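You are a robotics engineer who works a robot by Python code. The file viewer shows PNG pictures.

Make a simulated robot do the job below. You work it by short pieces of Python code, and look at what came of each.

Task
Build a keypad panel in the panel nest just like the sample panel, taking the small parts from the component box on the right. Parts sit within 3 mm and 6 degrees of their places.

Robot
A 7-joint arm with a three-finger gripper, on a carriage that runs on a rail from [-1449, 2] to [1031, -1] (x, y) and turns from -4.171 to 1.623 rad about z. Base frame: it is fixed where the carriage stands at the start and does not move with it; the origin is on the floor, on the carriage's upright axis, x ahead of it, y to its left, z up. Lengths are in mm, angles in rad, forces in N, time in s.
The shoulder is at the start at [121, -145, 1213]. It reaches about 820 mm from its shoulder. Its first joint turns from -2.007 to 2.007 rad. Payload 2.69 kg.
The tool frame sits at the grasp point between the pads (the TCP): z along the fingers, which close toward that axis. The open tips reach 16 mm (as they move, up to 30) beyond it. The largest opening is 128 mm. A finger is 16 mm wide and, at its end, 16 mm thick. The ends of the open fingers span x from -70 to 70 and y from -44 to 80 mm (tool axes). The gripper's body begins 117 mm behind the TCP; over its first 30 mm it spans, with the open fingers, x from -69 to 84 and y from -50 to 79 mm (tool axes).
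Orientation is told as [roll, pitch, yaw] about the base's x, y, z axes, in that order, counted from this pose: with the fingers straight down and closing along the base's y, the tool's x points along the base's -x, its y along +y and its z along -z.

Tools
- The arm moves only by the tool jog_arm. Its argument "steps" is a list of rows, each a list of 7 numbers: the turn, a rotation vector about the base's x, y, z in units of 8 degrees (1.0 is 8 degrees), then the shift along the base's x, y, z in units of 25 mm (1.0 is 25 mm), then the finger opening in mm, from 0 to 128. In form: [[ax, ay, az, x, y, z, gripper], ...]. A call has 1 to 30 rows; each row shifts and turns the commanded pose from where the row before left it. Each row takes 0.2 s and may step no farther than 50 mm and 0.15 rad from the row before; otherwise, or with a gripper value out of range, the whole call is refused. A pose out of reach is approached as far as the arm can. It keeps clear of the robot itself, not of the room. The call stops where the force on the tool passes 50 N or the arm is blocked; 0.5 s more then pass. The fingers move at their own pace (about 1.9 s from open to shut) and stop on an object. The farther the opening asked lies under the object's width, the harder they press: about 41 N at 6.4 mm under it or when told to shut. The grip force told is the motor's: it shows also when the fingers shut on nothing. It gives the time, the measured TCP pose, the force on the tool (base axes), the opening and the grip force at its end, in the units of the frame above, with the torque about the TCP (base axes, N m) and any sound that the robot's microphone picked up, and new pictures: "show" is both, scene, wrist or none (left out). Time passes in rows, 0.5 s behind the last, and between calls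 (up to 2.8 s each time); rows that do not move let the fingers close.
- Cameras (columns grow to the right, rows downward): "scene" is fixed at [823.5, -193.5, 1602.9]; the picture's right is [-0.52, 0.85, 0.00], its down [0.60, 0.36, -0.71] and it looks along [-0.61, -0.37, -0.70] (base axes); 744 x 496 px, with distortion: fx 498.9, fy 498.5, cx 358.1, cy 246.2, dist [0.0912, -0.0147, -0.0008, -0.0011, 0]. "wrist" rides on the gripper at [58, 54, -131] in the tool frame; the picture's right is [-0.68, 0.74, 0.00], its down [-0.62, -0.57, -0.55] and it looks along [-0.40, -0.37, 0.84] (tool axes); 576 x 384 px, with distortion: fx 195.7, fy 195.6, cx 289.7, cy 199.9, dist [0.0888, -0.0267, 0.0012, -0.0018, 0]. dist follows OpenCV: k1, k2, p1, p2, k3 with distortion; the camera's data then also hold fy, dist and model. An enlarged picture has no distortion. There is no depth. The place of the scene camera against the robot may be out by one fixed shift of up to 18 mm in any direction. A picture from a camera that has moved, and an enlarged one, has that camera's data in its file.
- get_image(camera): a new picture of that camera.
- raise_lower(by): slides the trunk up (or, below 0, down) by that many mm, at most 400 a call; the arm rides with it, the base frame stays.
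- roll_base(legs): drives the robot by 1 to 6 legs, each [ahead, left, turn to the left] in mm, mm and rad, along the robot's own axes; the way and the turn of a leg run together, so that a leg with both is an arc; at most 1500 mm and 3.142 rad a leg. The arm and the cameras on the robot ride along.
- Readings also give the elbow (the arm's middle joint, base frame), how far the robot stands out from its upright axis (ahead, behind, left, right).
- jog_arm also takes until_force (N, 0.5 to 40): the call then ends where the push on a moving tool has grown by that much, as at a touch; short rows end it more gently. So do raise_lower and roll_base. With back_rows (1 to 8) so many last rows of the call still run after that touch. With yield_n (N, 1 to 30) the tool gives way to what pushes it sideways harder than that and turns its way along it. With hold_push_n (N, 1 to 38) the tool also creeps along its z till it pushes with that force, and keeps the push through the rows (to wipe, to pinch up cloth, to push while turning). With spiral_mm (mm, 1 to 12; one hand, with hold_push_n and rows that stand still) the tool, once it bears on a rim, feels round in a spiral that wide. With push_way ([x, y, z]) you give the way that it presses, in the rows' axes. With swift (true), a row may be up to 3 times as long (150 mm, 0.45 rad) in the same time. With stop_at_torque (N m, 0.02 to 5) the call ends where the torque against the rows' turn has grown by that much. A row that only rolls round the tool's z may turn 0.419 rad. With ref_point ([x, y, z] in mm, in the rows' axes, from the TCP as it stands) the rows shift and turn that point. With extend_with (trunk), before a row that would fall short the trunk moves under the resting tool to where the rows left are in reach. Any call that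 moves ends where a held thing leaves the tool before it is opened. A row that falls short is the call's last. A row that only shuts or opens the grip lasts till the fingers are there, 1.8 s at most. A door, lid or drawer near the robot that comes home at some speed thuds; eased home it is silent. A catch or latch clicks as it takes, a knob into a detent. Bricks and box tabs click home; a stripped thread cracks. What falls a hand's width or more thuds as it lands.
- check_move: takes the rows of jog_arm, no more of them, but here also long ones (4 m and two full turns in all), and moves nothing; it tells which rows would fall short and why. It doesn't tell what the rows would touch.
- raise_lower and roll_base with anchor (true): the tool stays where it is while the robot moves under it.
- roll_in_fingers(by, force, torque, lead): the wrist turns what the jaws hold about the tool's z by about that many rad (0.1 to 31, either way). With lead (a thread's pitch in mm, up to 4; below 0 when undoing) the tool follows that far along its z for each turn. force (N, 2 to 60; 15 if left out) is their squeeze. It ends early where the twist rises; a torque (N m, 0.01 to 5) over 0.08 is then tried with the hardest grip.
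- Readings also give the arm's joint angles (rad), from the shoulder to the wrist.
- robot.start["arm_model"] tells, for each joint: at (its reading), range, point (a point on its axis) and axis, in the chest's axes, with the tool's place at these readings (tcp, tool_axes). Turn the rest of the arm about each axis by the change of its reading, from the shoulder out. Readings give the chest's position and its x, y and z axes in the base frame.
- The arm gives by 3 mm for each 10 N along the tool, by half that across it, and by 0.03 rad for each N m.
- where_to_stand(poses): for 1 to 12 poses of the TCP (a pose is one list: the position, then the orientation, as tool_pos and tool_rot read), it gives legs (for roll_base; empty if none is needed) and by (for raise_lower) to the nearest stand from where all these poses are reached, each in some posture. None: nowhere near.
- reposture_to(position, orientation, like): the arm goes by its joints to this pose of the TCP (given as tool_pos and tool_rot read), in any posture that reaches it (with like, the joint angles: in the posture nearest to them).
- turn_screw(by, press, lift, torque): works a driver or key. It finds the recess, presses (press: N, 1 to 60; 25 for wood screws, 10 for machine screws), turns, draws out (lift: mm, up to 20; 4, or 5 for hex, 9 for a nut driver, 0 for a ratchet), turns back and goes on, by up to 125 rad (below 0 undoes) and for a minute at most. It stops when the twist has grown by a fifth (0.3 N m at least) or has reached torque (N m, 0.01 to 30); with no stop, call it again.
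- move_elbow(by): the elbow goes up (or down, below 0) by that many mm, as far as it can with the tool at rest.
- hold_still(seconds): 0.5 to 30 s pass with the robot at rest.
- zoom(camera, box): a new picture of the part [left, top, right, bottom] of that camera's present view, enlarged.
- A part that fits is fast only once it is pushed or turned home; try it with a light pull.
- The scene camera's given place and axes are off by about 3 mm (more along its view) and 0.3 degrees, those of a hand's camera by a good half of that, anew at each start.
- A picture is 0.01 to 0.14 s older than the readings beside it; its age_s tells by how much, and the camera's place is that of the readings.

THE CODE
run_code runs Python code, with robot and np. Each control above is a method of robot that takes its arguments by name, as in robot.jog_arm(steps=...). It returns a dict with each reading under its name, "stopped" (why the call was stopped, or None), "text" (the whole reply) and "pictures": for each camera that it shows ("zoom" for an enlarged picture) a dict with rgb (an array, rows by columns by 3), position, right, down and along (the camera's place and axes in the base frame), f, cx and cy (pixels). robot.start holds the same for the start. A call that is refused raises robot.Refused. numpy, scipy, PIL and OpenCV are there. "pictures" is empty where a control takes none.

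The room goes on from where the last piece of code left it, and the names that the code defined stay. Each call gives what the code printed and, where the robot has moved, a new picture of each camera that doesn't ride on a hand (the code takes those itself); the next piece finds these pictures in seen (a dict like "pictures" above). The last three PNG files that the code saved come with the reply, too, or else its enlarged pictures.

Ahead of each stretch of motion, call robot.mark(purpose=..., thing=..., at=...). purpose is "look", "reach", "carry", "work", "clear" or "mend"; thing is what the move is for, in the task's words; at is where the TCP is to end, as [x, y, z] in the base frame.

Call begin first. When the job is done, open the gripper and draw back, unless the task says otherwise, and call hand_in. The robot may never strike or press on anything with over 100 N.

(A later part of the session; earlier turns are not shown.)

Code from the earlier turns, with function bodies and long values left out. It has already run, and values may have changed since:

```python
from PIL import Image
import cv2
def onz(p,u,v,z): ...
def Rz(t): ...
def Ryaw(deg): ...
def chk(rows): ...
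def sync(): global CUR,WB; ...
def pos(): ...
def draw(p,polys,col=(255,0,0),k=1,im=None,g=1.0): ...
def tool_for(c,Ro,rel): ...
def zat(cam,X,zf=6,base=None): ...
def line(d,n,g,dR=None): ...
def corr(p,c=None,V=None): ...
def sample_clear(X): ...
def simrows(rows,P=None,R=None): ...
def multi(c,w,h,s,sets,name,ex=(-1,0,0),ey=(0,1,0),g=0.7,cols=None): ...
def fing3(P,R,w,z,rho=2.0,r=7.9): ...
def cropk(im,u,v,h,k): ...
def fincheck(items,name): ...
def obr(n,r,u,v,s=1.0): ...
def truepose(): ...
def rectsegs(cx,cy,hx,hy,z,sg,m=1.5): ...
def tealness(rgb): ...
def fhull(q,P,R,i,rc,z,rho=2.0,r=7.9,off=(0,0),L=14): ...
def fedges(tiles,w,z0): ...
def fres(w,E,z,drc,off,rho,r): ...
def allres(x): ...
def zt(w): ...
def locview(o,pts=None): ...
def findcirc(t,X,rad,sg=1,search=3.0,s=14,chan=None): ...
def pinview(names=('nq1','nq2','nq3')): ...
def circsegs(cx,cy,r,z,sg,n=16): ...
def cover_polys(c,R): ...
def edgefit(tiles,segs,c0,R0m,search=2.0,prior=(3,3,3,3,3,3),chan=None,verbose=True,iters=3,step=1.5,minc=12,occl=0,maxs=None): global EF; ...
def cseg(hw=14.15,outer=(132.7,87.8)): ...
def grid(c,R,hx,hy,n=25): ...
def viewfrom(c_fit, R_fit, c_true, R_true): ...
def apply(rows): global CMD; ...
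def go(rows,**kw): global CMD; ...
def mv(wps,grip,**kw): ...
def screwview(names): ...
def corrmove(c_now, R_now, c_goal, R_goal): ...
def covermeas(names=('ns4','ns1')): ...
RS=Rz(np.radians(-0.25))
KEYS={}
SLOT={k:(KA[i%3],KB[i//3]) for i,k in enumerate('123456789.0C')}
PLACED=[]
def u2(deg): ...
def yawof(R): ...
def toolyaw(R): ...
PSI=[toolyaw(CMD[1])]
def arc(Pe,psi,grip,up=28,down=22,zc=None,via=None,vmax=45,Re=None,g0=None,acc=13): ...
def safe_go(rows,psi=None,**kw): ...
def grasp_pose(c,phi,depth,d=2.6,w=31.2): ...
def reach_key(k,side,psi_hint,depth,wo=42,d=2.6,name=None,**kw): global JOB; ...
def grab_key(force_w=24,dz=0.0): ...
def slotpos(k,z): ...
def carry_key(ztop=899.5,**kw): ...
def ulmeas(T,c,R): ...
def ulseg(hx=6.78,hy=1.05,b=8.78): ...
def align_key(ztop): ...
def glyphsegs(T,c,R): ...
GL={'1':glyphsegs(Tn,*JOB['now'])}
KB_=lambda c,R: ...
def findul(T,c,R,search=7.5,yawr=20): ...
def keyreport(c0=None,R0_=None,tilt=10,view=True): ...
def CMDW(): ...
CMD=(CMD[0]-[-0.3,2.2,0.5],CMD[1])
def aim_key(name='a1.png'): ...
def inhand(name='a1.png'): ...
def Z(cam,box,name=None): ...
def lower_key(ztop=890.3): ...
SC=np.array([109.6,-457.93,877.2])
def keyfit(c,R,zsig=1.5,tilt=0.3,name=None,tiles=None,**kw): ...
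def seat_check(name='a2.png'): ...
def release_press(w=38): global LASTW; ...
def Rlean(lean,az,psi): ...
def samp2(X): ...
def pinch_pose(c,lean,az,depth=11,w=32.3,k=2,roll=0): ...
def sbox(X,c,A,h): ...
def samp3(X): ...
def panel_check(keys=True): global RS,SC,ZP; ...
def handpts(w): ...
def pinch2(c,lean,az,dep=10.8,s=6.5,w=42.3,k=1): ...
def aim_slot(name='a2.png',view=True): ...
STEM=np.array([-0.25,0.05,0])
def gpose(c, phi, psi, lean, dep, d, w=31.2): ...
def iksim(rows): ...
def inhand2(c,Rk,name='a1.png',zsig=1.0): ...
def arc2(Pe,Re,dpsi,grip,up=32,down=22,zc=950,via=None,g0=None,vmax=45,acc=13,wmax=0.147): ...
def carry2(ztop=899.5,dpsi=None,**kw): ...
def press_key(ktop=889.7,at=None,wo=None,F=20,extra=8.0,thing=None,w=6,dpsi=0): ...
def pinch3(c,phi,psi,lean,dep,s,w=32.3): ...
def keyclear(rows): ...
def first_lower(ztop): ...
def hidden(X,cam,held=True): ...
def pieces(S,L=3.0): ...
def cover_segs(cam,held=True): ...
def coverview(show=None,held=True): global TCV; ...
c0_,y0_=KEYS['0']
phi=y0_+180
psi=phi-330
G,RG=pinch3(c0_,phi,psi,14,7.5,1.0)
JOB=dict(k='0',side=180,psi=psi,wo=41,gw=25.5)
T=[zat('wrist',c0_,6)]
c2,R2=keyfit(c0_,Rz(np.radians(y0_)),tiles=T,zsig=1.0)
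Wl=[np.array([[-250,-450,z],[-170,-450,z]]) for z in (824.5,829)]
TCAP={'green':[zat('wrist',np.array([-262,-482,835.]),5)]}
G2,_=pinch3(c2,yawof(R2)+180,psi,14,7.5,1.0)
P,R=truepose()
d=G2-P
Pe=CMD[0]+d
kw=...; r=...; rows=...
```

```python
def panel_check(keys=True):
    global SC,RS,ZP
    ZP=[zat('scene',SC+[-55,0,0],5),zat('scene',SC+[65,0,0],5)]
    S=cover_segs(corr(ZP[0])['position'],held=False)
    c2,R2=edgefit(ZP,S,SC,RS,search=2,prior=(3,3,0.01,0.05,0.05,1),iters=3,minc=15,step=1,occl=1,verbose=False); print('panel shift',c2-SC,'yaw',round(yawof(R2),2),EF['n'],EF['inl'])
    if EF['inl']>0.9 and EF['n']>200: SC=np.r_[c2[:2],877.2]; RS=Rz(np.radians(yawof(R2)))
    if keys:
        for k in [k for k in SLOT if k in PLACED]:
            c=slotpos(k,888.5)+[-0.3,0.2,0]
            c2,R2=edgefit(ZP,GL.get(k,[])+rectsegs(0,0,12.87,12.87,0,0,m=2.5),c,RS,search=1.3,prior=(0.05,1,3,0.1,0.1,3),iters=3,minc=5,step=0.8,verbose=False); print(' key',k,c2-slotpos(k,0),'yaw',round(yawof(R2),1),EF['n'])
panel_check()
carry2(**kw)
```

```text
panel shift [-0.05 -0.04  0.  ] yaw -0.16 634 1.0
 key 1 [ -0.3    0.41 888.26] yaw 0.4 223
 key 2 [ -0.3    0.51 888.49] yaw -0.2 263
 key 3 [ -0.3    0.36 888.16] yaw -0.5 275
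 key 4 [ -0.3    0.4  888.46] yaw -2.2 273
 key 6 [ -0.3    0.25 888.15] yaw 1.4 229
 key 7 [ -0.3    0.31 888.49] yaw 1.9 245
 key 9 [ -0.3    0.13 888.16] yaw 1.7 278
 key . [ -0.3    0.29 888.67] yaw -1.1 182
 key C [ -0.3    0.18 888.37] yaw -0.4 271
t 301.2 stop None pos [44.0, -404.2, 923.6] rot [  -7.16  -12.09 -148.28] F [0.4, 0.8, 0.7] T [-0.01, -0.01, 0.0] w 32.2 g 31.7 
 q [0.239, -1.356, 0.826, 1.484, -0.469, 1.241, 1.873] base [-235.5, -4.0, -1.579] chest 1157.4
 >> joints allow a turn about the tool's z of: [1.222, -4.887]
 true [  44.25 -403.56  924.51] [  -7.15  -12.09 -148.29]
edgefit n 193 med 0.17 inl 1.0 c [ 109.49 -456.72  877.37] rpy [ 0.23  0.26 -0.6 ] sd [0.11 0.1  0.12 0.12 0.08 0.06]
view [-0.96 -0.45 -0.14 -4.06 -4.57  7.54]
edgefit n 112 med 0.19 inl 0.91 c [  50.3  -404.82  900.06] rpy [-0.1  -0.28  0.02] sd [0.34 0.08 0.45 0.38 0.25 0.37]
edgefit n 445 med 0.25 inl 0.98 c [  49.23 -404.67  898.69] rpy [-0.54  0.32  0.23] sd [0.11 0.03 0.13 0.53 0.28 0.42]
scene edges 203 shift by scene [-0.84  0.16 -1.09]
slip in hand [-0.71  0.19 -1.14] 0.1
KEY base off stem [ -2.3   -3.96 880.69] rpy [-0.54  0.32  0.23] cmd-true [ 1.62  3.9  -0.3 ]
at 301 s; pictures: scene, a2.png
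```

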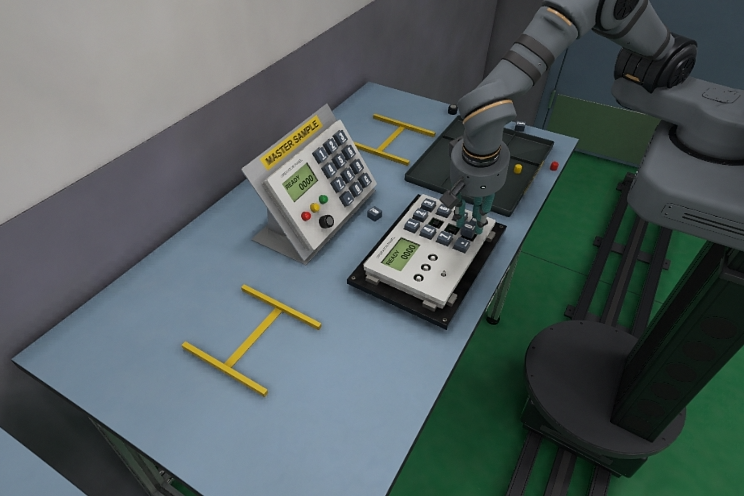

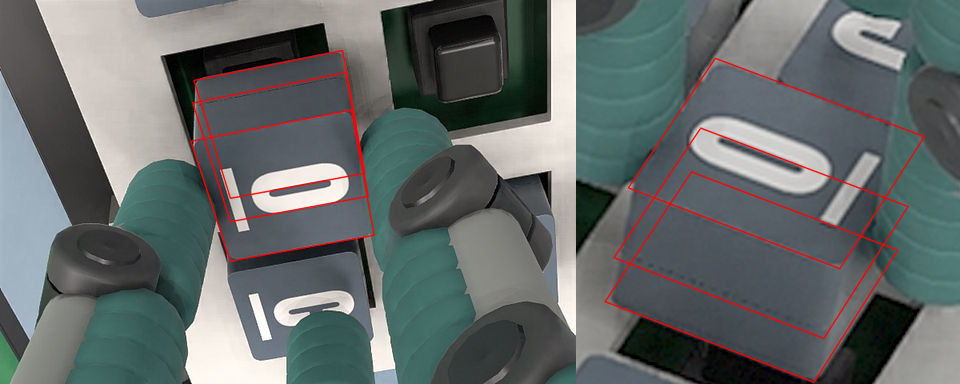

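```python
p=robot.get_image(camera='wrist'); print({k:v for k,v in p.items() if k not in ('pictures',)}); print(p['pictures']['wrist']['position'],WB['position'],CMD[0])
```

```text
{'stopped': None, 'text': 'taken', 'taken': ''}
[ 151.1 -419.2 1032.9] [ 151.1 -419.2 1032.9] [  45.29 -401.35  923.53]
at 301 s; pictures: none, as the robot has not moved
```

```python
e=CMD[0]-truepose()[0]; d=-JOB['off'][:2]+0.5*(np.array([0.35,0.85])-e[:2]); print(d)
r=go(line([d[0],d[1],-2.0],2,25.5),until_force=4); aim_slot()
```

```text
[1.67 2.44]
t 302.1 stop None pos [46.0, -400.7, 921.6] rot [  -7.05  -12.09 -148.17] F [0.0, -0.8, -0.4] T [0.01, -0.01, 0.02] w 32.2 g 31.2 
 q [0.236, -1.361, 0.831, 1.482, -0.468, 1.234, 1.883] base [-235.5, -4.0, -1.579] chest 1157.4
 >> joints allow a turn about the tool's z of: [1.222, -4.887]
 true [  46.37 -401.9   921.72] [  -7.09  -12.07 -148.05]
edgefit n 176 med 0.15 inl 1.0 c [ 109.59 -457.52  877.31] rpy [-0.    0.05 -0.02] sd [0.12 0.08 0.12 0.1  0.07 0.06]
view [-0.1  -0.68 -0.07  0.04 -0.9  -2.46]
edgefit n 112 med 0.16 inl 0.98 c [  52.03 -401.65  896.52] rpy [-0.18  0.53 -0.16] sd [0.25 0.07 0.32 0.4  0.23 0.33]
edgefit n 465 med 0.23 inl 1.0 c [  51.69 -401.66  896.11] rpy [ 0.01  0.67 -0.39] sd [0.11 0.03 0.13 0.49 0.27 0.37]
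scene edges 224 shift by scene [-0.72  0.15 -0.96]
slip in hand [-0.22  0.01 -0.3 ] -0.3
KEY base off stem [  0.04  -0.78 878.11] rpy [ 0.01  0.67 -0.39] cmd-true [ 0.55  3.4  -0.02]
at 302 s; pictures: scene, a2.png
```

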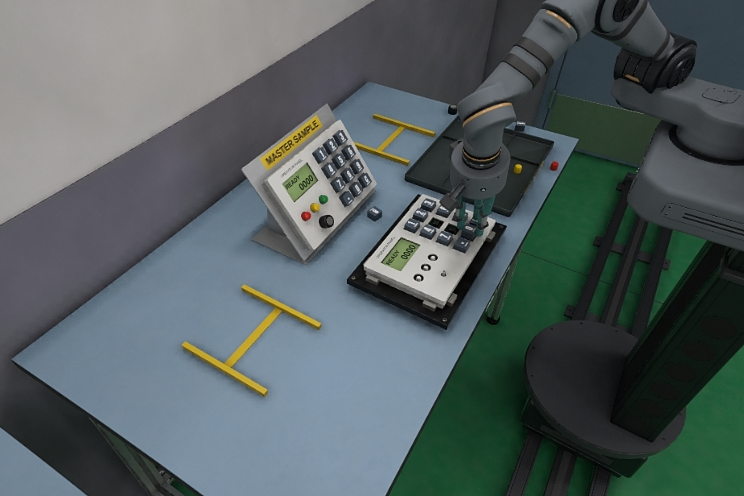

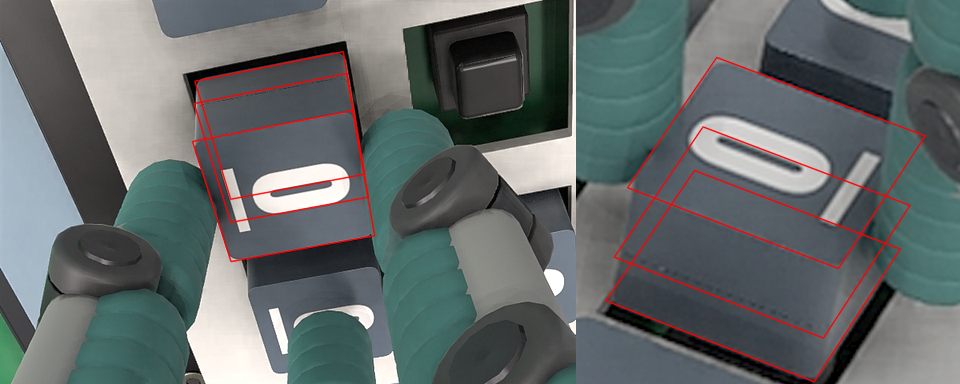

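```python
r=lower_key(ztop=892.0); aim_slot()
```

```text
t 303.3 stop None pos [45.8, -399.4, 917.5] rot [  -7.05  -12.09 -148.17] F [0.1, -0.1, 0.3] T [-0.01, 0.0, 0.0] w 32.2 g 31.7 
 q [0.239, -1.368, 0.838, 1.487, -0.463, 1.218, 1.892] base [-235.5, -4.0, -1.579] chest 1157.4
 >> joints allow a turn about the tool's z of: [1.222, -4.887]
 true [  46.66 -400.11  917.07] [  -7.04  -12.01 -148.24]
edgefit n 173 med 0.16 inl 1.0 c [ 110.59 -456.92  876.5 ] rpy [ 0.01 -0.03 -0.2 ] sd [0.12 0.09 0.12 0.11 0.07 0.06]
view [-1.   -1.13  0.67 -0.13  0.6   0.57]
edgefit n 114 med 0.1 inl 0.96 c [  51.01 -400.62  892.49] rpy [ 0.07  0.68 -0.2 ] sd [0.27 0.07 0.35 0.31 0.23 0.32]
edgefit n 470 med 0.23 inl 1.0 c [  50.91 -400.68  892.39] rpy [ 0.06  0.63 -0.44] sd [0.11 0.03 0.13 0.48 0.26 0.36]
scene edges 227 shift by scene [-0.7   0.15 -0.93]
slip in hand [ 0.04 -0.01  0.04] -0.1
KEY base off stem [ -0.72   0.22 874.39] rpy [ 0.06  0.63 -0.44] cmd-true [ 1.32  3.17 -0.38]
at 303 s; pictures: scene, a2.png
```

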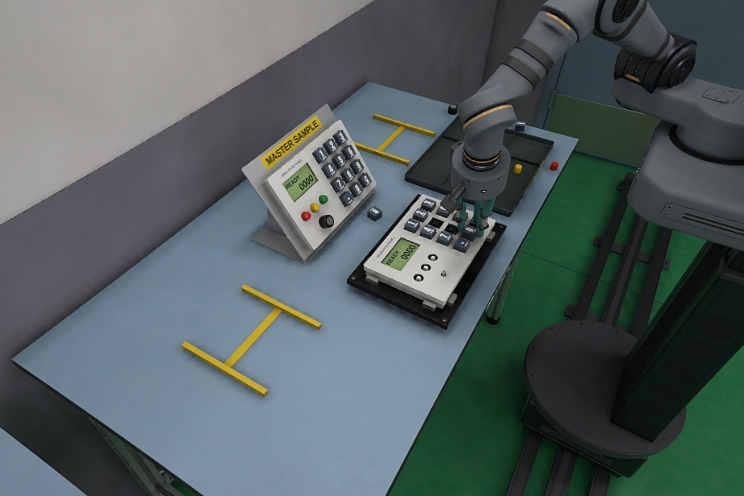

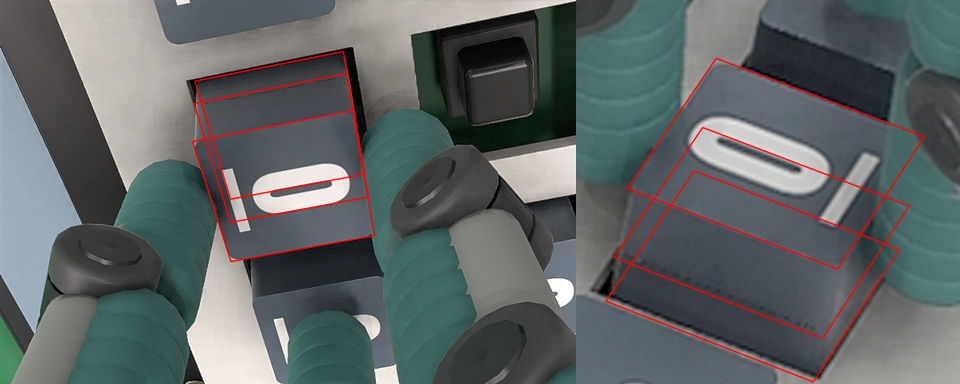

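```python
release_press(38)
```

```text
t 303.9 stop None pos [45.8, -399.4, 917.4] rot [  -7.05  -12.09 -148.17] F [0.4, -0.7, 0.3] T [0.03, 0.01, -0.01] w 37.6 g 0.0 
 q [0.241, -1.368, 0.838, 1.487, -0.463, 1.218, 1.892] base [-235.5, -4.0, -1.579] chest 1157.4
 >> mean force: [-0.11, -0.04, -0.11] | joints allow a turn about the tool's z of: [1.222, -4.887]
 true [  46.57 -400.11  916.96] [  -7.03  -12.01 -148.24]
edgefit n 175 med 0.16 inl 1.0 c [ 110.53 -457.    876.88] rpy [ 0.   -0.02 -0.22] sd [0.12 0.08 0.12 0.11 0.07 0.06]
view [-1.01 -1.05  0.3  -0.08  0.26  0.89]
edgefit n 157 med 0.26 inl 0.99 c [  52.55 -401.3   891.27] rpy [ 0.42 -0.56  0.76] sd [0.29 0.06 0.39 0.67 0.33 0.32]
edgefit n 551 med 0.26 inl 0.97 c [  50.64 -400.91  888.72] rpy [0.25 0.67 1.05] sd [0.1  0.03 0.12 0.46 0.25 0.33]
key off slot [ -1.05   0.02 888.72] yaw 1.1
NOT PRESSED
at 304 s; pictures: scene, a2.png
```

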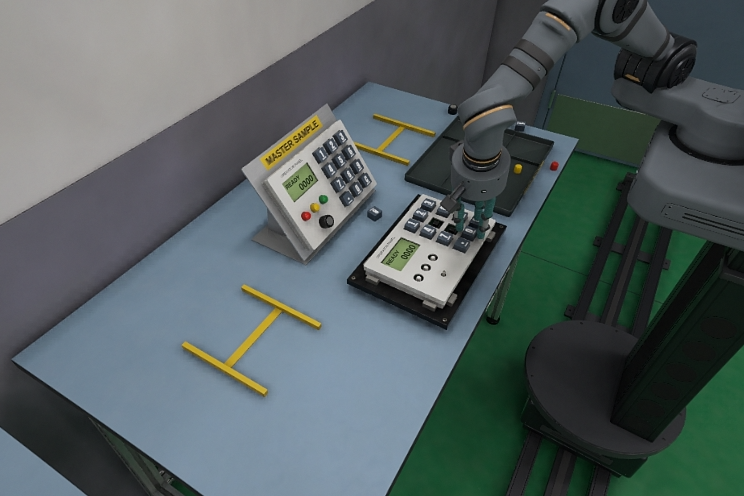

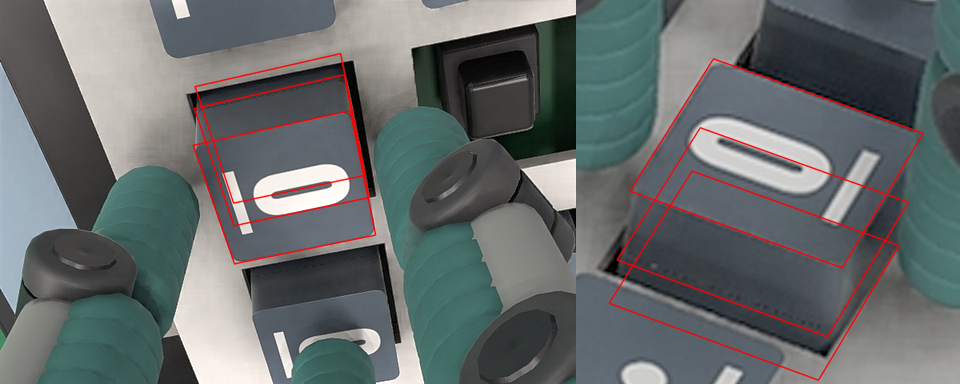

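```python
r=press_key(ktop=889.6,at=slotpos('0',0)+STEM+[0,-0.8,0])
if 'snap' in r['text']: PLACED.append('0')
print(CMD[0]-pos())
```

```text
t 306.2 stop None pos [52.7, -399.9, 914.2] rot [   0.29    0.06 -148.91] F [-2.2, -0.3, 18.9] T [0.02, 0.09, 0.01] w 4.4 g 1.1 
 q [0.459, -1.527, 0.773, 1.607, -0.232, 0.881, 1.859] base [-235.5, -4.0, -1.579] chest 1157.0
 >> joints allow a turn about the tool's z of: [1.222, -4.887] | heard: snap
 true [  52.58 -400.45  913.93] [   0.3     0.09 -148.89]
[ 0.25  1.9  -6.84]
at 306 s; pictures: scene
```

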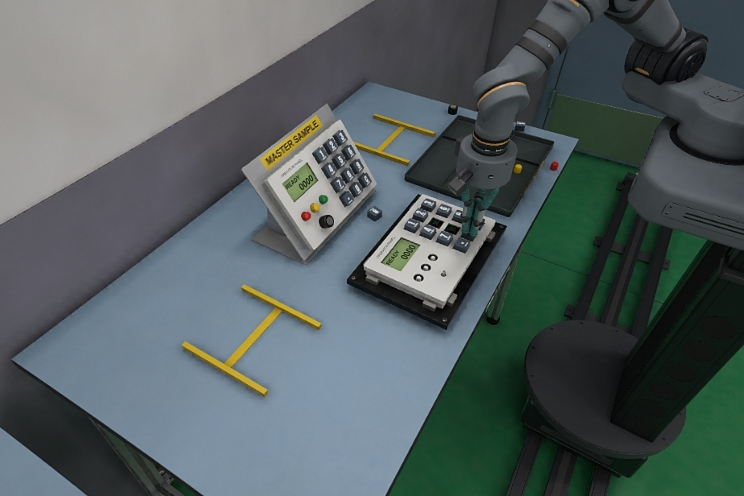

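```python
c0_,y0_=KEYS['5']; phi=y0_; psi=phi+30
G,RG=pinch3(c0_,phi,psi,0,4.8,0.0); print(G,psi,PLACED)
JOB=dict(k='5',side=0,psi=psi,wo=41,gw=25.5)
robot.mark(purpose='reach',thing='key 5',at=[float(v) for v in G])
rows=arc2(G+[0,0,16]+[0,1.0,0],RG,psi-PSI[0],41,up=32,down=24,g0=6,via=[(0,-405,950),(-380,-455,935)])
r=safe_go(rows,psi)
T=[zat('wrist',c0_,6)]
c2,R2=keyfit(c0_,Rz(np.radians(y0_)),tiles=T,zsig=1.0,name='a1.png'); GL['5']=glyphsegs(T,c2,R2); print(c2-c0_,yawof(R2))
Image.fromarray(cv2.resize(WB['rgb'],None,fx=2,fy=2,interpolation=cv2.INTER_CUBIC)).save('a2.png')
```

```text
[-508.77 -468.96  863.12] -137.43944430508867 ['1', '4', '7', '.', '9', 'C', '3', '6', '2', '0']
t 310.0 stop None pos [-509.3, -469.6, 879.6] rot [   0.11    0.17 -137.45] F [-0.4, 0.2, -0.6] T [0.0, 0.03, 0.01] w 41.0 g 0.0 
 q [1.278, -0.96, 0.782, 1.773, -0.171, 0.684, 0.323] base [-235.4, -4.0, -1.579] chest 1153.9
 >> joints allow a turn about the tool's z of: [2.618, -3.316]
 true [-510.77 -469.52  879.8 ] [  -0.04    0.15 -137.32]
edgefit n 156 med 0.25 inl 0.87 c [-499.29 -465.4   839.19] rpy [   0.02   -0.02 -166.46] sd [0.14 0.03 0.34 0.28 0.27 0.22]
[-2.3   0.93  0.49] -166.4617662303495
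at 310 s; pictures: scene, a1.png, a2.png
```

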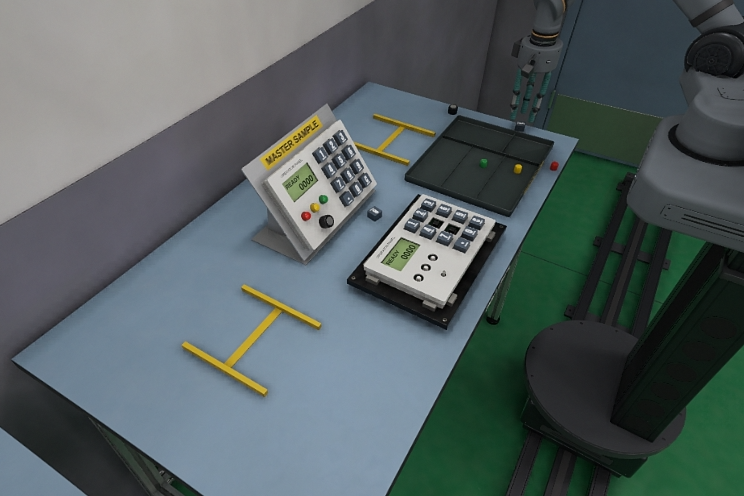

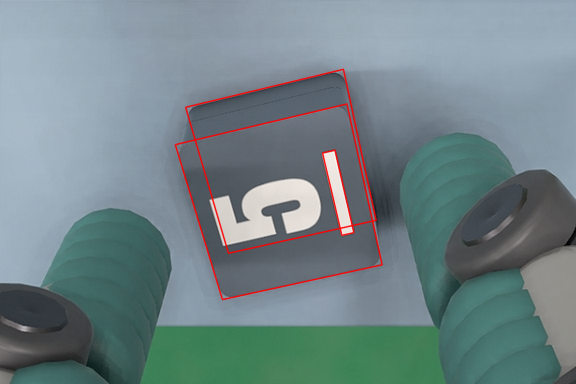

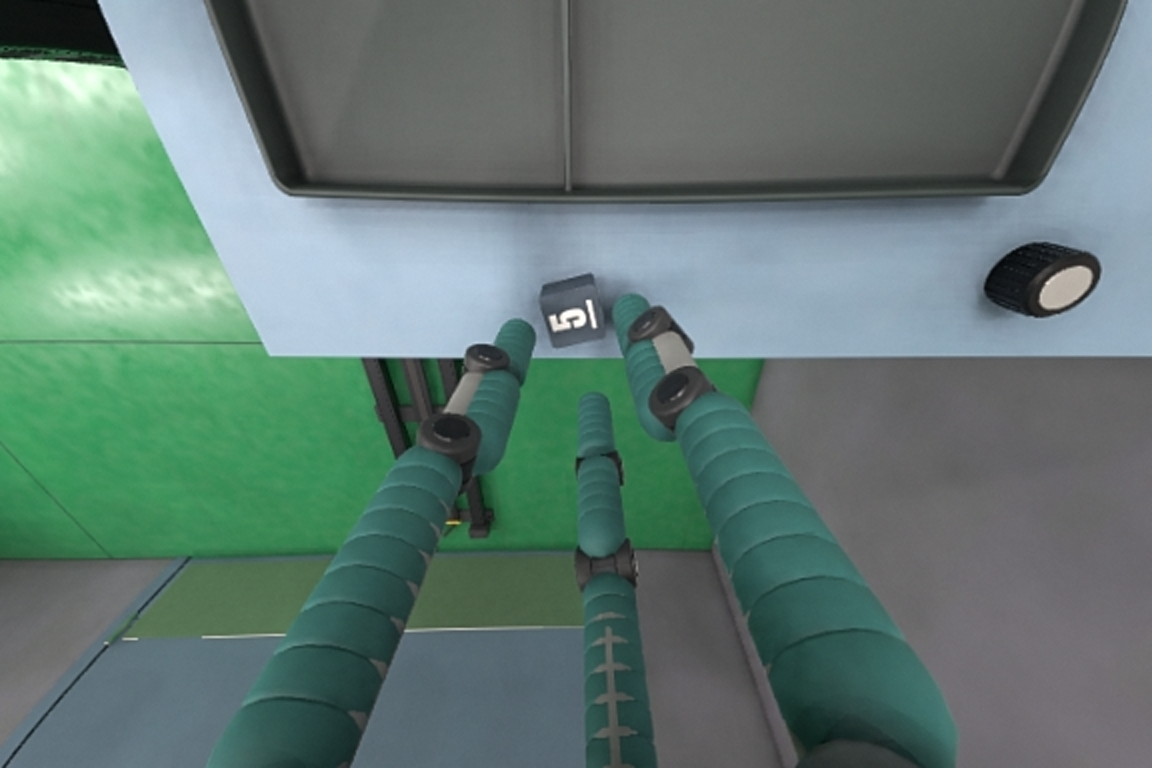

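```python
kn=np.array(onz(corr(WB),1062/2,286/2,843)).ravel(); print(kn); TCAP['knob']=[zat('wrist',kn-[0,0,10],5)]
y2=yawof(R2); G2,_=pinch3(c2,y2,psi+y2-y0_,0,5.0,0.0); P,R=truepose(); d=G2-P; print(d)
Pe=CMD[0]+d; PSI[0]=psi+y2-y0_
r=safe_go(mv([(np.r_[Pe[:2],Pe[2]+8],Ryaw(PSI[0])),(Pe,None)],41,vmax=9,acc=6,blend=4),until_force=4)
c3,R3=inhand2(c2,R2)
```

```text
[-485.72 -662.48  843.  ]
[ -0.25   1.29 -16.39]
t 311.3 stop None pos [-510.3, -466.7, 861.7] rot [   0.06    0.06 -136.54] F [0.3, -0.4, 0.9] T [-0.01, -0.01, 0.01] w 41.0 g 0.0 
 q [1.283, -0.963, 0.822, 1.778, -0.157, 0.63, 0.323] base [-235.5, -4.0, -1.579] chest 1153.9
 >> joints allow a turn about the tool's z of: [2.618, -3.316]
 true [-510.04 -468.    862.96] [   0.01    0.24 -136.57]
edgefit n 154 med 0.31 inl 0.88 c [-498.69 -466.25  839.  ] rpy [   0.02    0.03 -166.5 ] sd [0.16 0.03 0.35 0.29 0.27 0.27]
edgefit n 289 med 0.23 inl 0.95 c [-498.65 -466.25  839.09] rpy [  -0.26    0.14 -166.59] sd [0.17 0.02 0.39 0.76 0.55 0.29]
finger ends in key frame [array([-2.9, 23.7, -5.5]), array([ -2.9, -25.7,  -5.6]), array([39.9, -1. , -5.6])] w 41.0 F 0.0
at 311 s; pictures: scene, a1.png
```

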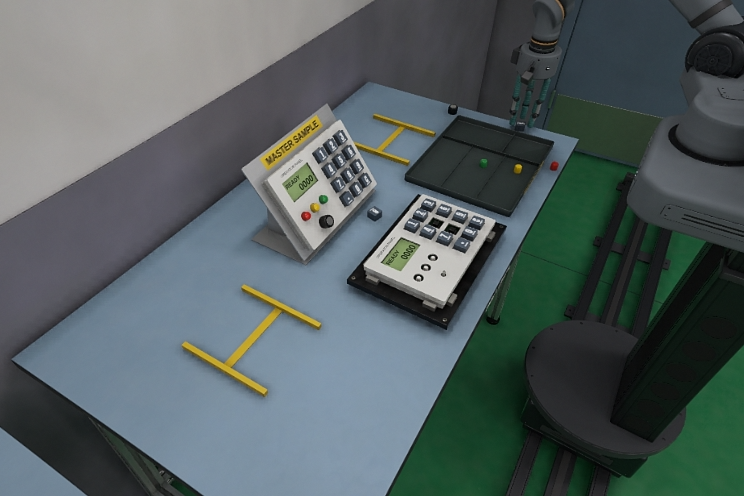

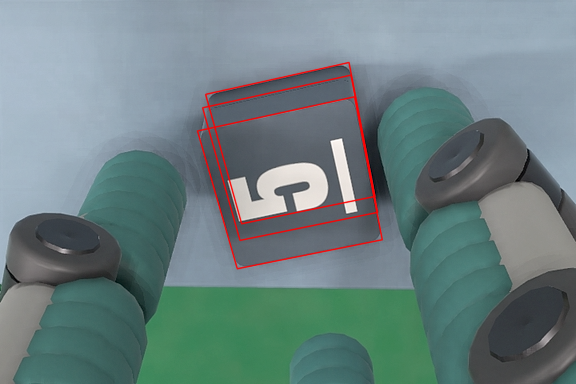

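```python
r=go([[0]*6+[25.5]]); c3,R3=inhand2(c3,R3)
Pt,Rt=tool_for(slotpos('5',899.5)+STEM,RS,JOB['rel'])
kw=dict(up=40,down=22,via=[(-440,-468,925),(-200,-472,950),(10,-476,956)])
rows=arc2(Pt,Rt,-JOB['yaw'],25.5,**kw); print(keyclear(rows)); r=chk(rows)
```

```text
t 312.5 stop None pos [-510.3, -466.7, 861.7] rot [   0.06    0.06 -136.54] F [0.6, 0.0, 0.4] T [0.0, 0.01, 0.0] w 32.1 g 34.8 
 q [1.283, -0.963, 0.822, 1.778, -0.157, 0.63, 0.323] base [-235.5, -4.0, -1.579] chest 1153.9
 >> mean force: [0.24, -0.26, 0.23] | joints allow a turn about the tool's z of: [2.618, -3.316]
 true [-510.03 -468.04  863.05] [   0.03    0.23 -136.57]
edgefit n 120 med 0.25 inl 0.94 c [-499.24 -464.96  839.16] rpy [  -0.23    0.09 -166.83] sd [0.17 0.04 0.4  0.29 0.28 0.29]
edgefit n 261 med 0.03 inl 0.98 c [-499.21 -465.    839.22] rpy [  -0.42    0.05 -166.88] sd [0.2  0.02 0.46 0.79 0.6  0.32]
finger ends in key frame [array([-1. , 21.3, -5.2]), array([ -0.8, -20.4,  -5.4]), array([35.2,  0.6, -5.4])] w 32.1 F 34.8
[432, 428, 414, 388, 361, 335, 309, 283, 258, 234, 210, 186, 160, 135, 112, 90, 73, 55, 39, 26, 24, 20, 16, 11, 4]
25 rows: every row is in reach
at 313 s; pictures: scene, a1.png
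```

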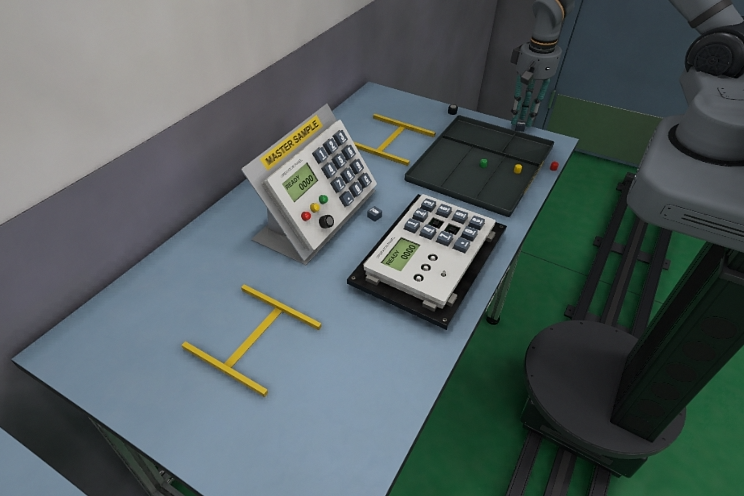

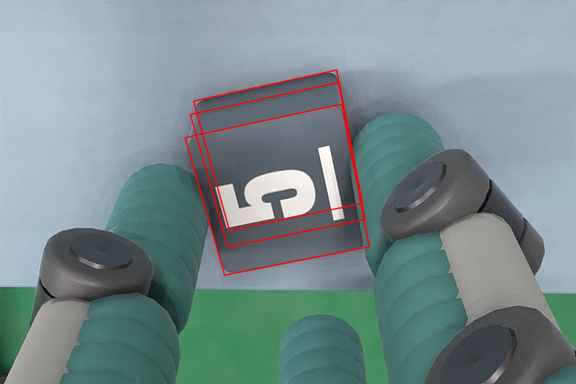

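```python
carry2(**kw)
```

```text
t 318.0 stop None pos [62.1, -477.4, 922.0] rot [ 0.4  -0.23 30.08] F [0.3, -1.2, 0.5] T [-0.03, -0.04, 0.02] w 32.1 g 34.4 
 q [0.309, -1.225, 0.841, 1.414, -0.272, 1.04, -1.466] base [-235.5, -4.0, -1.579] chest 1158.3
 >> joints allow a turn about the tool's z of: [4.538, -1.396]
 true [  62.69 -477.43  923.14] [ 0.3  -0.3  29.98]
edgefit n 264 med 0.17 inl 1.0 c [ 110.31 -457.51  877.8 ] rpy [ 0.1   0.04 -0.01] sd [0.03 0.13 0.09 0.16 0.06 0.03]
view [-0.92  0.04 -0.68 -1.76 -0.7  -2.63]
edgefit n 117 med 0.24 inl 0.95 c [  50.98 -478.11  898.11] rpy [-0.07 -0.12 -0.53] sd [0.21 0.05 0.48 0.3  0.42 0.27]
edgefit n 432 med 0.14 inl 0.99 c [  50.95 -478.07  898.13] rpy [-0.79 -0.16 -0.74] sd [0.03 0.02 0.06 0.54 0.37 0.25]
scene edges 176 shift by scene [ 0.08 -0.01 -0.21]
slip in hand [ 0.21 -0.01 -0.51] -0.3
KEY base off stem [ -0.22  -1.44 880.13] rpy [-0.79 -0.16 -0.74] cmd-true [0.61 1.24 0.8 ]
at 318 s; pictures: scene, a2.png
```

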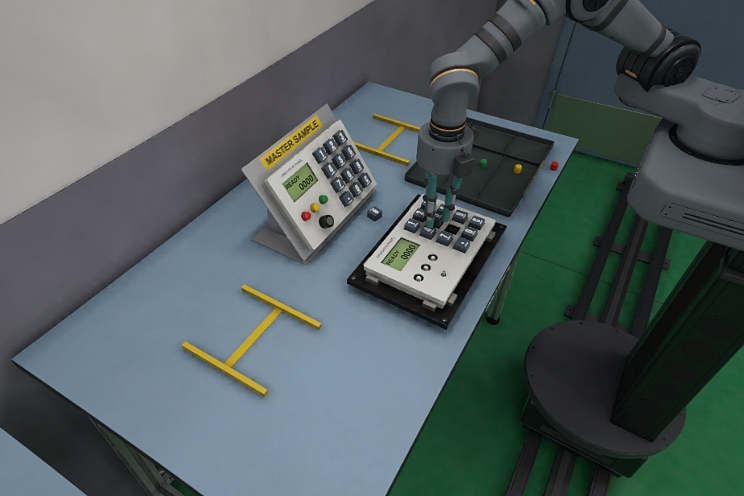

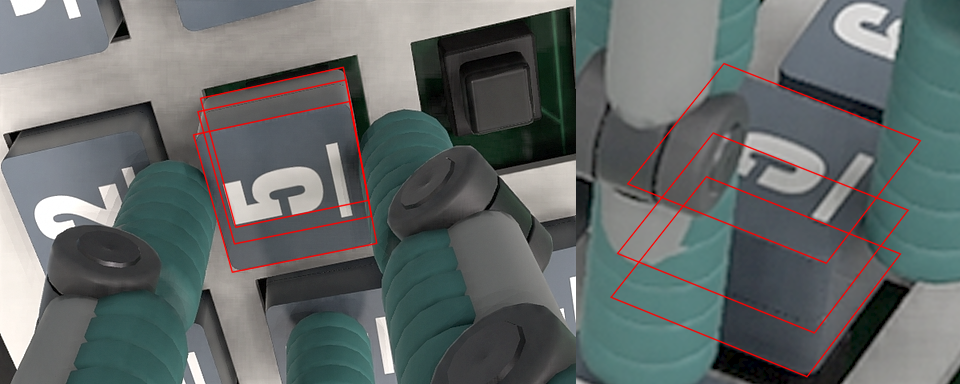

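```python
r=first_lower(893.0)
```

```text
t 319.1 stop None pos [61.4, -475.6, 918.1] rot [ 0.34 -0.17 29.97] F [-0.3, 0.3, -0.2] T [0.01, -0.02, 0.0] w 32.1 g 35.1 
 q [0.312, -1.229, 0.848, 1.417, -0.271, 1.028, -1.461] base [-235.5, -4.0, -1.579] chest 1158.3
 >> joints allow a turn about the tool's z of: [4.538, -1.396]
 true [  61.79 -476.53  917.94] [ 0.34 -0.04 29.85]
edgefit n 253 med 0.17 inl 1.0 c [ 109.46 -457.98  876.01] rpy [ 0.09  0.11 -0.18] sd [0.03 0.13 0.09 0.16 0.06 0.03]
view [-0.26  0.13  0.96 -1.6  -1.88  0.25]
edgefit n 111 med 0.2 inl 0.95 c [  50.92 -476.94  894.55] rpy [-0.87  0.11 -0.7 ] sd [0.13 0.04 0.29 0.29 0.28 0.27]
edgefit n 426 med 0.14 inl 0.99 c [  50.88 -476.93  894.59] rpy [-0.68 -0.04 -0.67] sd [0.03 0.02 0.06 0.55 0.39 0.25]
scene edges 174 shift by scene [ 0.11 -0.03 -0.26]
slip in hand [ 0.04 -0.04 -0.1 ] 0.0
KEY base off stem [ -0.33  -0.26 876.59] rpy [-0.68 -0.04 -0.67] cmd-true [ 0.74  1.26 -0.85]
at 319 s; pictures: scene, a2.png
```

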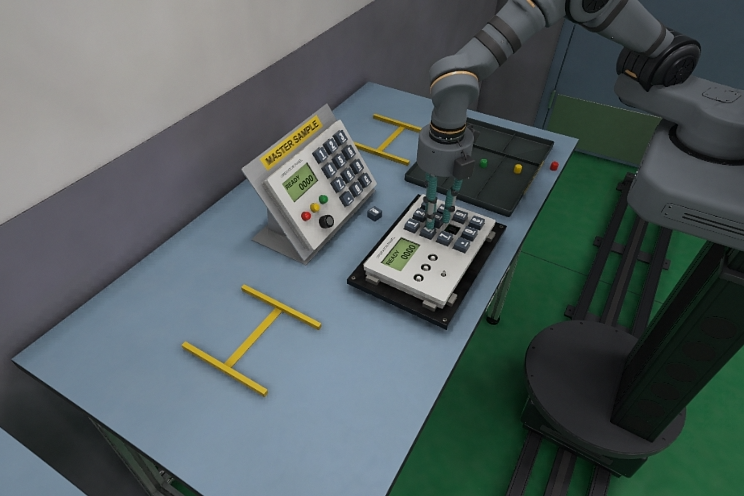

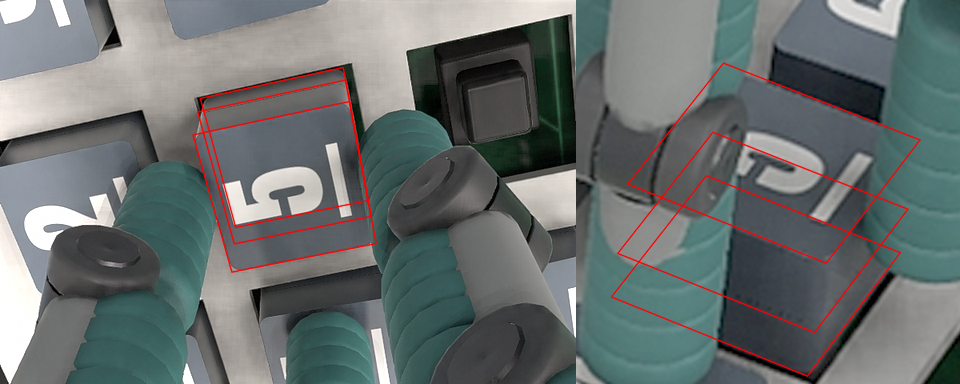

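```python
r=go(line([0.6,0.3,-0.5],1,25.5)+line([0,0,-1.2],1,25.5),until_force=4)
release_press(38)
```

```text
t 319.8 stop None pos [61.8, -476.3, 916.9] rot [ 0.23 -0.06 29.97] F [0.5, 0.0, 2.2] T [-0.1, 0.05, 0.0] w 32.1 g 35.2 
 q [0.309, -1.23, 0.852, 1.415, -0.272, 1.026, -1.456] base [-235.5, -4.0, -1.579] chest 1158.3
 >> joints allow a turn about the tool's z of: [4.538, -1.396]
 true [  62.44 -477.26  918.31] [ 0.14 -0.13 30.03]
t 320.4 stop None pos [62.2, -475.9, 917.2] rot [ 0.52 -0.06 29.91] F [-0.9, -0.1, 3.5] T [-0.04, 0.04, 0.0] w 37.6 g 0.1 
 q [0.302, -1.222, 0.853, 1.41, -0.272, 1.038, -1.463] base [-235.4, -4.0, -1.579] chest 1158.3
 >> mean force: [-0.08, 0.13, 2.44] | joints allow a turn about the tool's z of: [4.538, -1.396]
 true [  61.88 -475.62  918.55] [ 0.49 -0.09 30.02]
edgefit n 248 med 0.17 inl 1.0 c [ 108.63 -457.86  877.72] rpy [ 0.08 -0.12  0.01] sd [0.03 0.14 0.09 0.17 0.07 0.03]
view [ 1.26  0.37 -0.25 -1.31  2.17 -3.07]
edgefit n 116 med 0.19 inl 0.99 c [  51.26 -475.94  889.41] rpy [-0.11  0.25 -0.13] sd [0.19 0.05 0.46 0.34 0.54 0.28]
edgefit n 467 med 0.16 inl 1.0 c [  51.11 -475.9   889.7 ] rpy [-1.75  0.43 -0.54] sd [0.03 0.02 0.06 0.53 0.37 0.23]
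key off slot [ -0.35   1.03 889.7 ] yaw -0.5
NOT PRESSED
at 320 s; pictures: scene, a2.png
```

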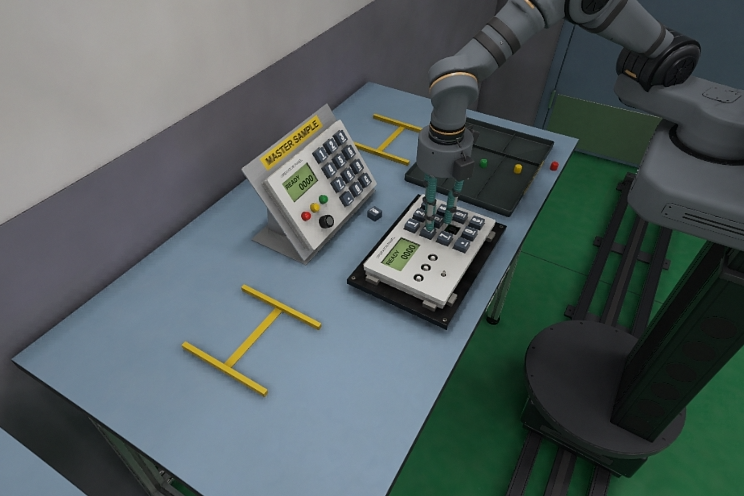

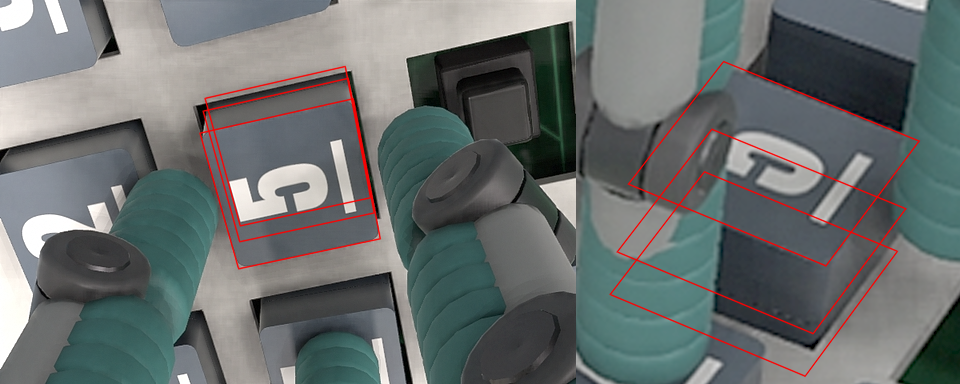

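```python
print(CMD[0]-truepose()[0])
r=press_key(ktop=891.2)
if 'snap' in r['text']: PLACED.append('5')
```

```text
[ 0.32  0.63 -1.65]
t 322.3 stop None pos [50.5, -476.5, 915.7] rot [-0.17  0.   30.37] F [-1.3, 0.5, 17.7] T [0.06, 0.05, 0.03] w 4.7 g 1.8 
 q [0.342, -1.248, 0.845, 1.449, -0.262, 0.988, -1.468] base [-235.5, -4.0, -1.579] chest 1157.8
 >> joints allow a turn about the tool's z of: [4.538, -1.396] | heard: snap
 true [  50.49 -477.54  914.65] [-0.27 -0.09 30.53]
at 322 s; pictures: scene
```

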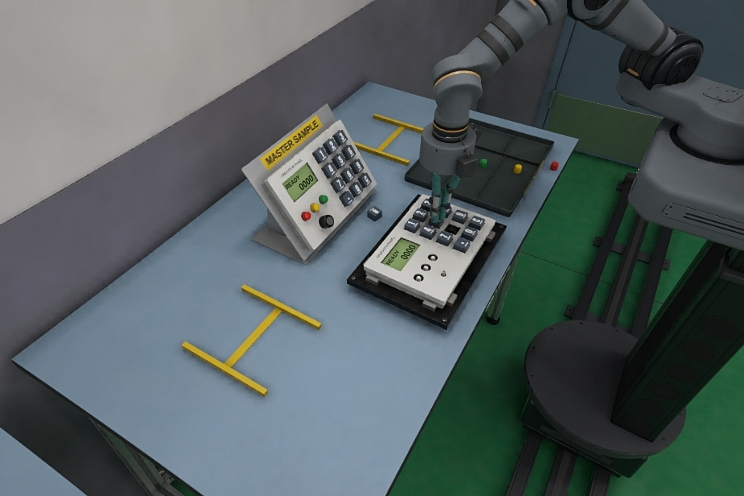

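```python
c0_,y0_=KEYS['8']; phi=y0_-90; psi=phi-90
G,RG=pinch3(c0_,phi,psi,0,4.6,0.0); print(G,psi,PLACED)
JOB=dict(k='8',side=-90,psi=psi,wo=41,gw=25.5)
rows=arc2(G+[0,0,16],RG,psi-PSI[0],41,up=32,down=34,g0=6,via=[(50,-520,950),(49,-600,940)])
H=handpts(41); print([round(samp3(P+H@R.T).min()) for P,R in simrows(rows,CMD[0],CMD[1])],samp3(G+H@RG.T).min())
robot.mark(purpose='reach',thing='key 8',at=[float(v) for v in G])
r=safe_go(rows,psi)
T=[zat('wrist',c0_,6)]
c2,R2=keyfit(c0_,Rz(np.radians(y0_)),tiles=T,zsig=1.0,name='a1.png'); GL['8']=glyphsegs(T,c2,R2); print(c2-c0_,yawof(R2))
Image.fromarray(cv2.resize(WB['rgb'],None,fx=2,fy=2,interpolation=cv2.INTER_CUBIC)).save('a2.png')
```

```text
[  48.76 -619.96  863.32] -13.064616020978121 ['1', '4', '7', '.', '9', 'C', '3', '6', '2', '0', '5']
[152, 148, 135, 111, 86, 61, 31, 14, 14, 13] 7.395790581032272
t 324.8 stop None pos [49.5, -619.7, 879.1] rot [ -0.11   0.17 -13.18] F [-0.6, -0.7, -0.3] T [-0.01, -0.02, 0.02] w 40.9 g 0.0 
 q [0.03, -0.661, 1.154, 0.902, -0.36, 1.279, -1.073] base [-235.5, -4.0, -1.579] chest 1153.5
 >> joints allow a turn about the tool's z of: [4.014, -1.92]
 true [  48.55 -621.21  880.47] [ -0.16   0.19 -12.97]
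edgefit n 122 med 0.25 inl 0.99 c [  44.94 -632.    839.35] rpy [  0.11  -0.02 167.01] sd [0.12 0.22 0.47 0.32 0.28 0.25]
[-1.09 -0.27  0.65] 167.00512404070474
at 325 s; pictures: scene, a1.png, a2.png
```

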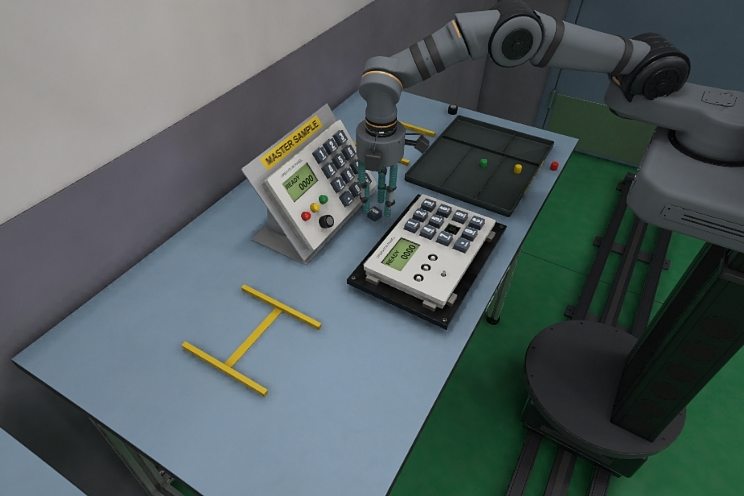

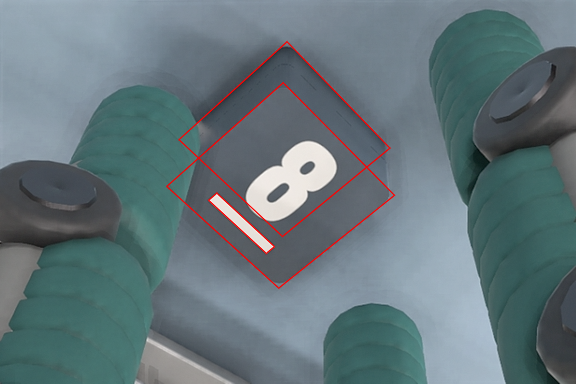

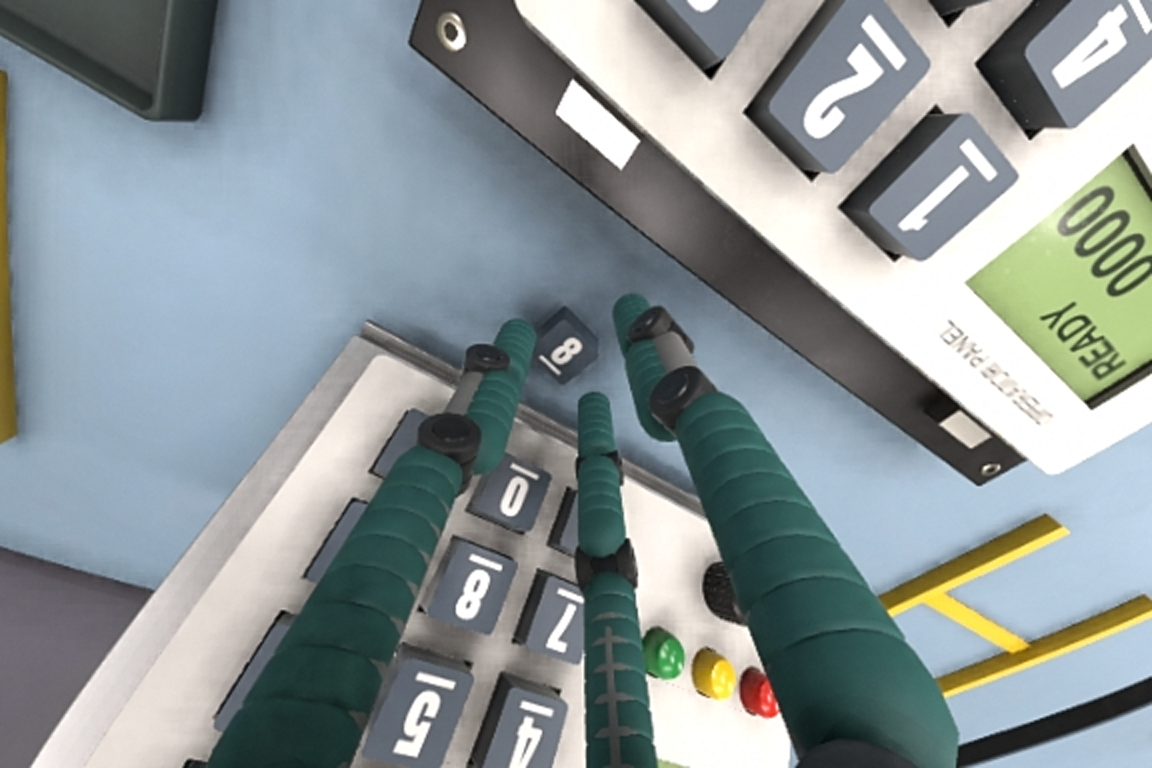

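```python
TSM=[zat('wrist',np.array([182,-682,900.]),4)]
y2=yawof(R2); G2,_=pinch3(c2,y2-90,psi,0,4.8,0.0); P,R=truepose(); d=G2-P; print(d)
Pe=CMD[0]+d
r=safe_go(mv([(np.r_[Pe[:2],Pe[2]+8],None),(Pe,None)],41,vmax=9,acc=6,blend=4),until_force=4)
c3,R3=inhand2(c2,R2)
```

```text
[ -0.89   0.98 -16.7 ]
t 326.0 stop None pos [47.2, -619.1, 863.1] rot [ -0.11   0.17 -13.06] F [0.5, 0.5, 0.5] T [-0.01, -0.01, 0.0] w 40.9 g 0.1 
 q [0.045, -0.679, 1.183, 0.915, -0.342, 1.229, -1.054] base [-235.5, -4.0, -1.579] chest 1153.5
 >> joints allow a turn about the tool's z of: [4.014, -1.92]
 true [  45.34 -619.37  863.16] [ -0.12   0.26 -12.92]
edgefit n 133 med 0.26 inl 0.98 c [  43.82 -631.16  838.79] rpy [  0.13  -0.06 166.89] sd [0.12 0.22 0.43 0.28 0.27 0.27]
edgefit n 254 med 0.04 inl 1.0 c [  43.84 -631.22  838.7 ] rpy [  0.07  -0.08 166.85] sd [0.17 0.29 0.59 0.6  0.53 0.26]
finger ends in key frame [array([  1.5, -40.3,  -5. ]), array([25.9,  2.5, -4.9]), array([-23.3,   2.3,  -5.1])] w 40.9 F 0.1
at 326 s; pictures: scene, a1.png
```

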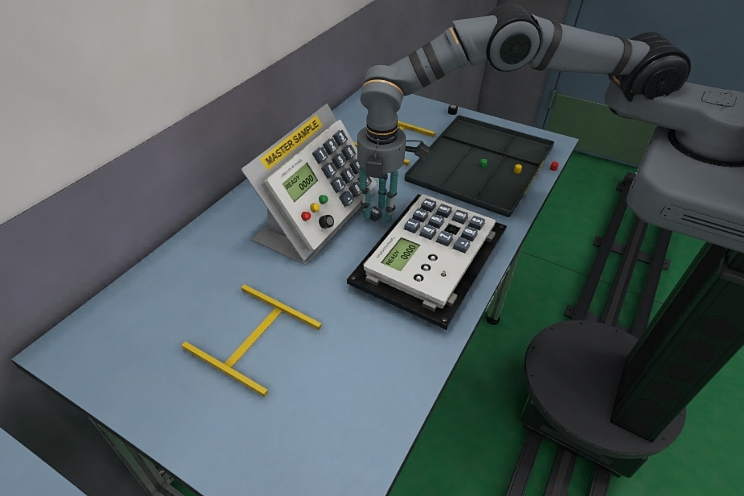

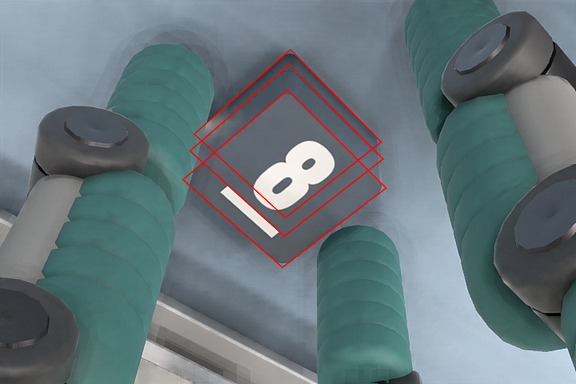

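```python
r=go([[0]*6+[25.5]]); c3,R3=inhand2(c3,R3)
Pt,Rt=tool_for(slotpos('8',899.5)+STEM,RS,JOB['rel'])
kw=dict(up=55,down=22,via=[(47,-590,952),(50,-490,958)])
rows=arc2(Pt,Rt,-JOB['yaw'],25.5,**kw); print(keyclear(rows)); H=handpts(32); print([round(samp3(P+H@R.T).min()) for P,R in simrows(rows,CMD[0],CMD[1])]); r=chk(rows)
```

```text
t 331.1 stop None pos [47.2, -619.1, 863.0] rot [  0.     0.17 -13.06] F [-0.3, 0.1, 0.2] T [-0.01, -0.01, 0.0] w 31.0 g 20.3 
 q [0.045, -0.679, 1.185, 0.915, -0.342, 1.229, -1.056] base [-235.5, -4.0, -1.579] chest 1153.5
 >> mean force: [0.04, -0.18, 0.05] | joints allow a turn about the tool's z of: [4.014, -1.92]
 true [  45.35 -619.34  863.05] [ -0.12   0.26 -12.91]
edgefit n 78 med 0.23 inl 0.99 c [  43.14 -630.25  839.43] rpy [  0.13  -0.1  168.08] sd [0.23 0.29 0.57 0.31 0.3  0.4 ]
edgefit n 140 med 0.21 inl 0.98 c [  42.3  -630.16  839.28] rpy [  0.07  -0.37 167.85] sd [0.27 0.46 0.95 0.89 1.17 0.55]
finger ends in key frame [array([ -0.9, -34.7,  -5.4]), array([19.9,  0.3, -5.4]), array([-20.8,   0.9,  -5.3])] w 31.0 F 20.3
[46, 46, 49, 49, 51, 48, 44, 40, 37, 35, 29, 25, 25, 25, 26, 26, 27, 26, 25, 23, 20, 17, 15, 11, 4]
[12, 16, 24, 30, 36, 44, 52, 60, 69, 77, 86, 95, 106, 116, 128, 137, 143, 149, 155, 162, 168, 175, 178, 180, 179]
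25 rows: every row is in reach
at 331 s; pictures: scene, a1.png
```

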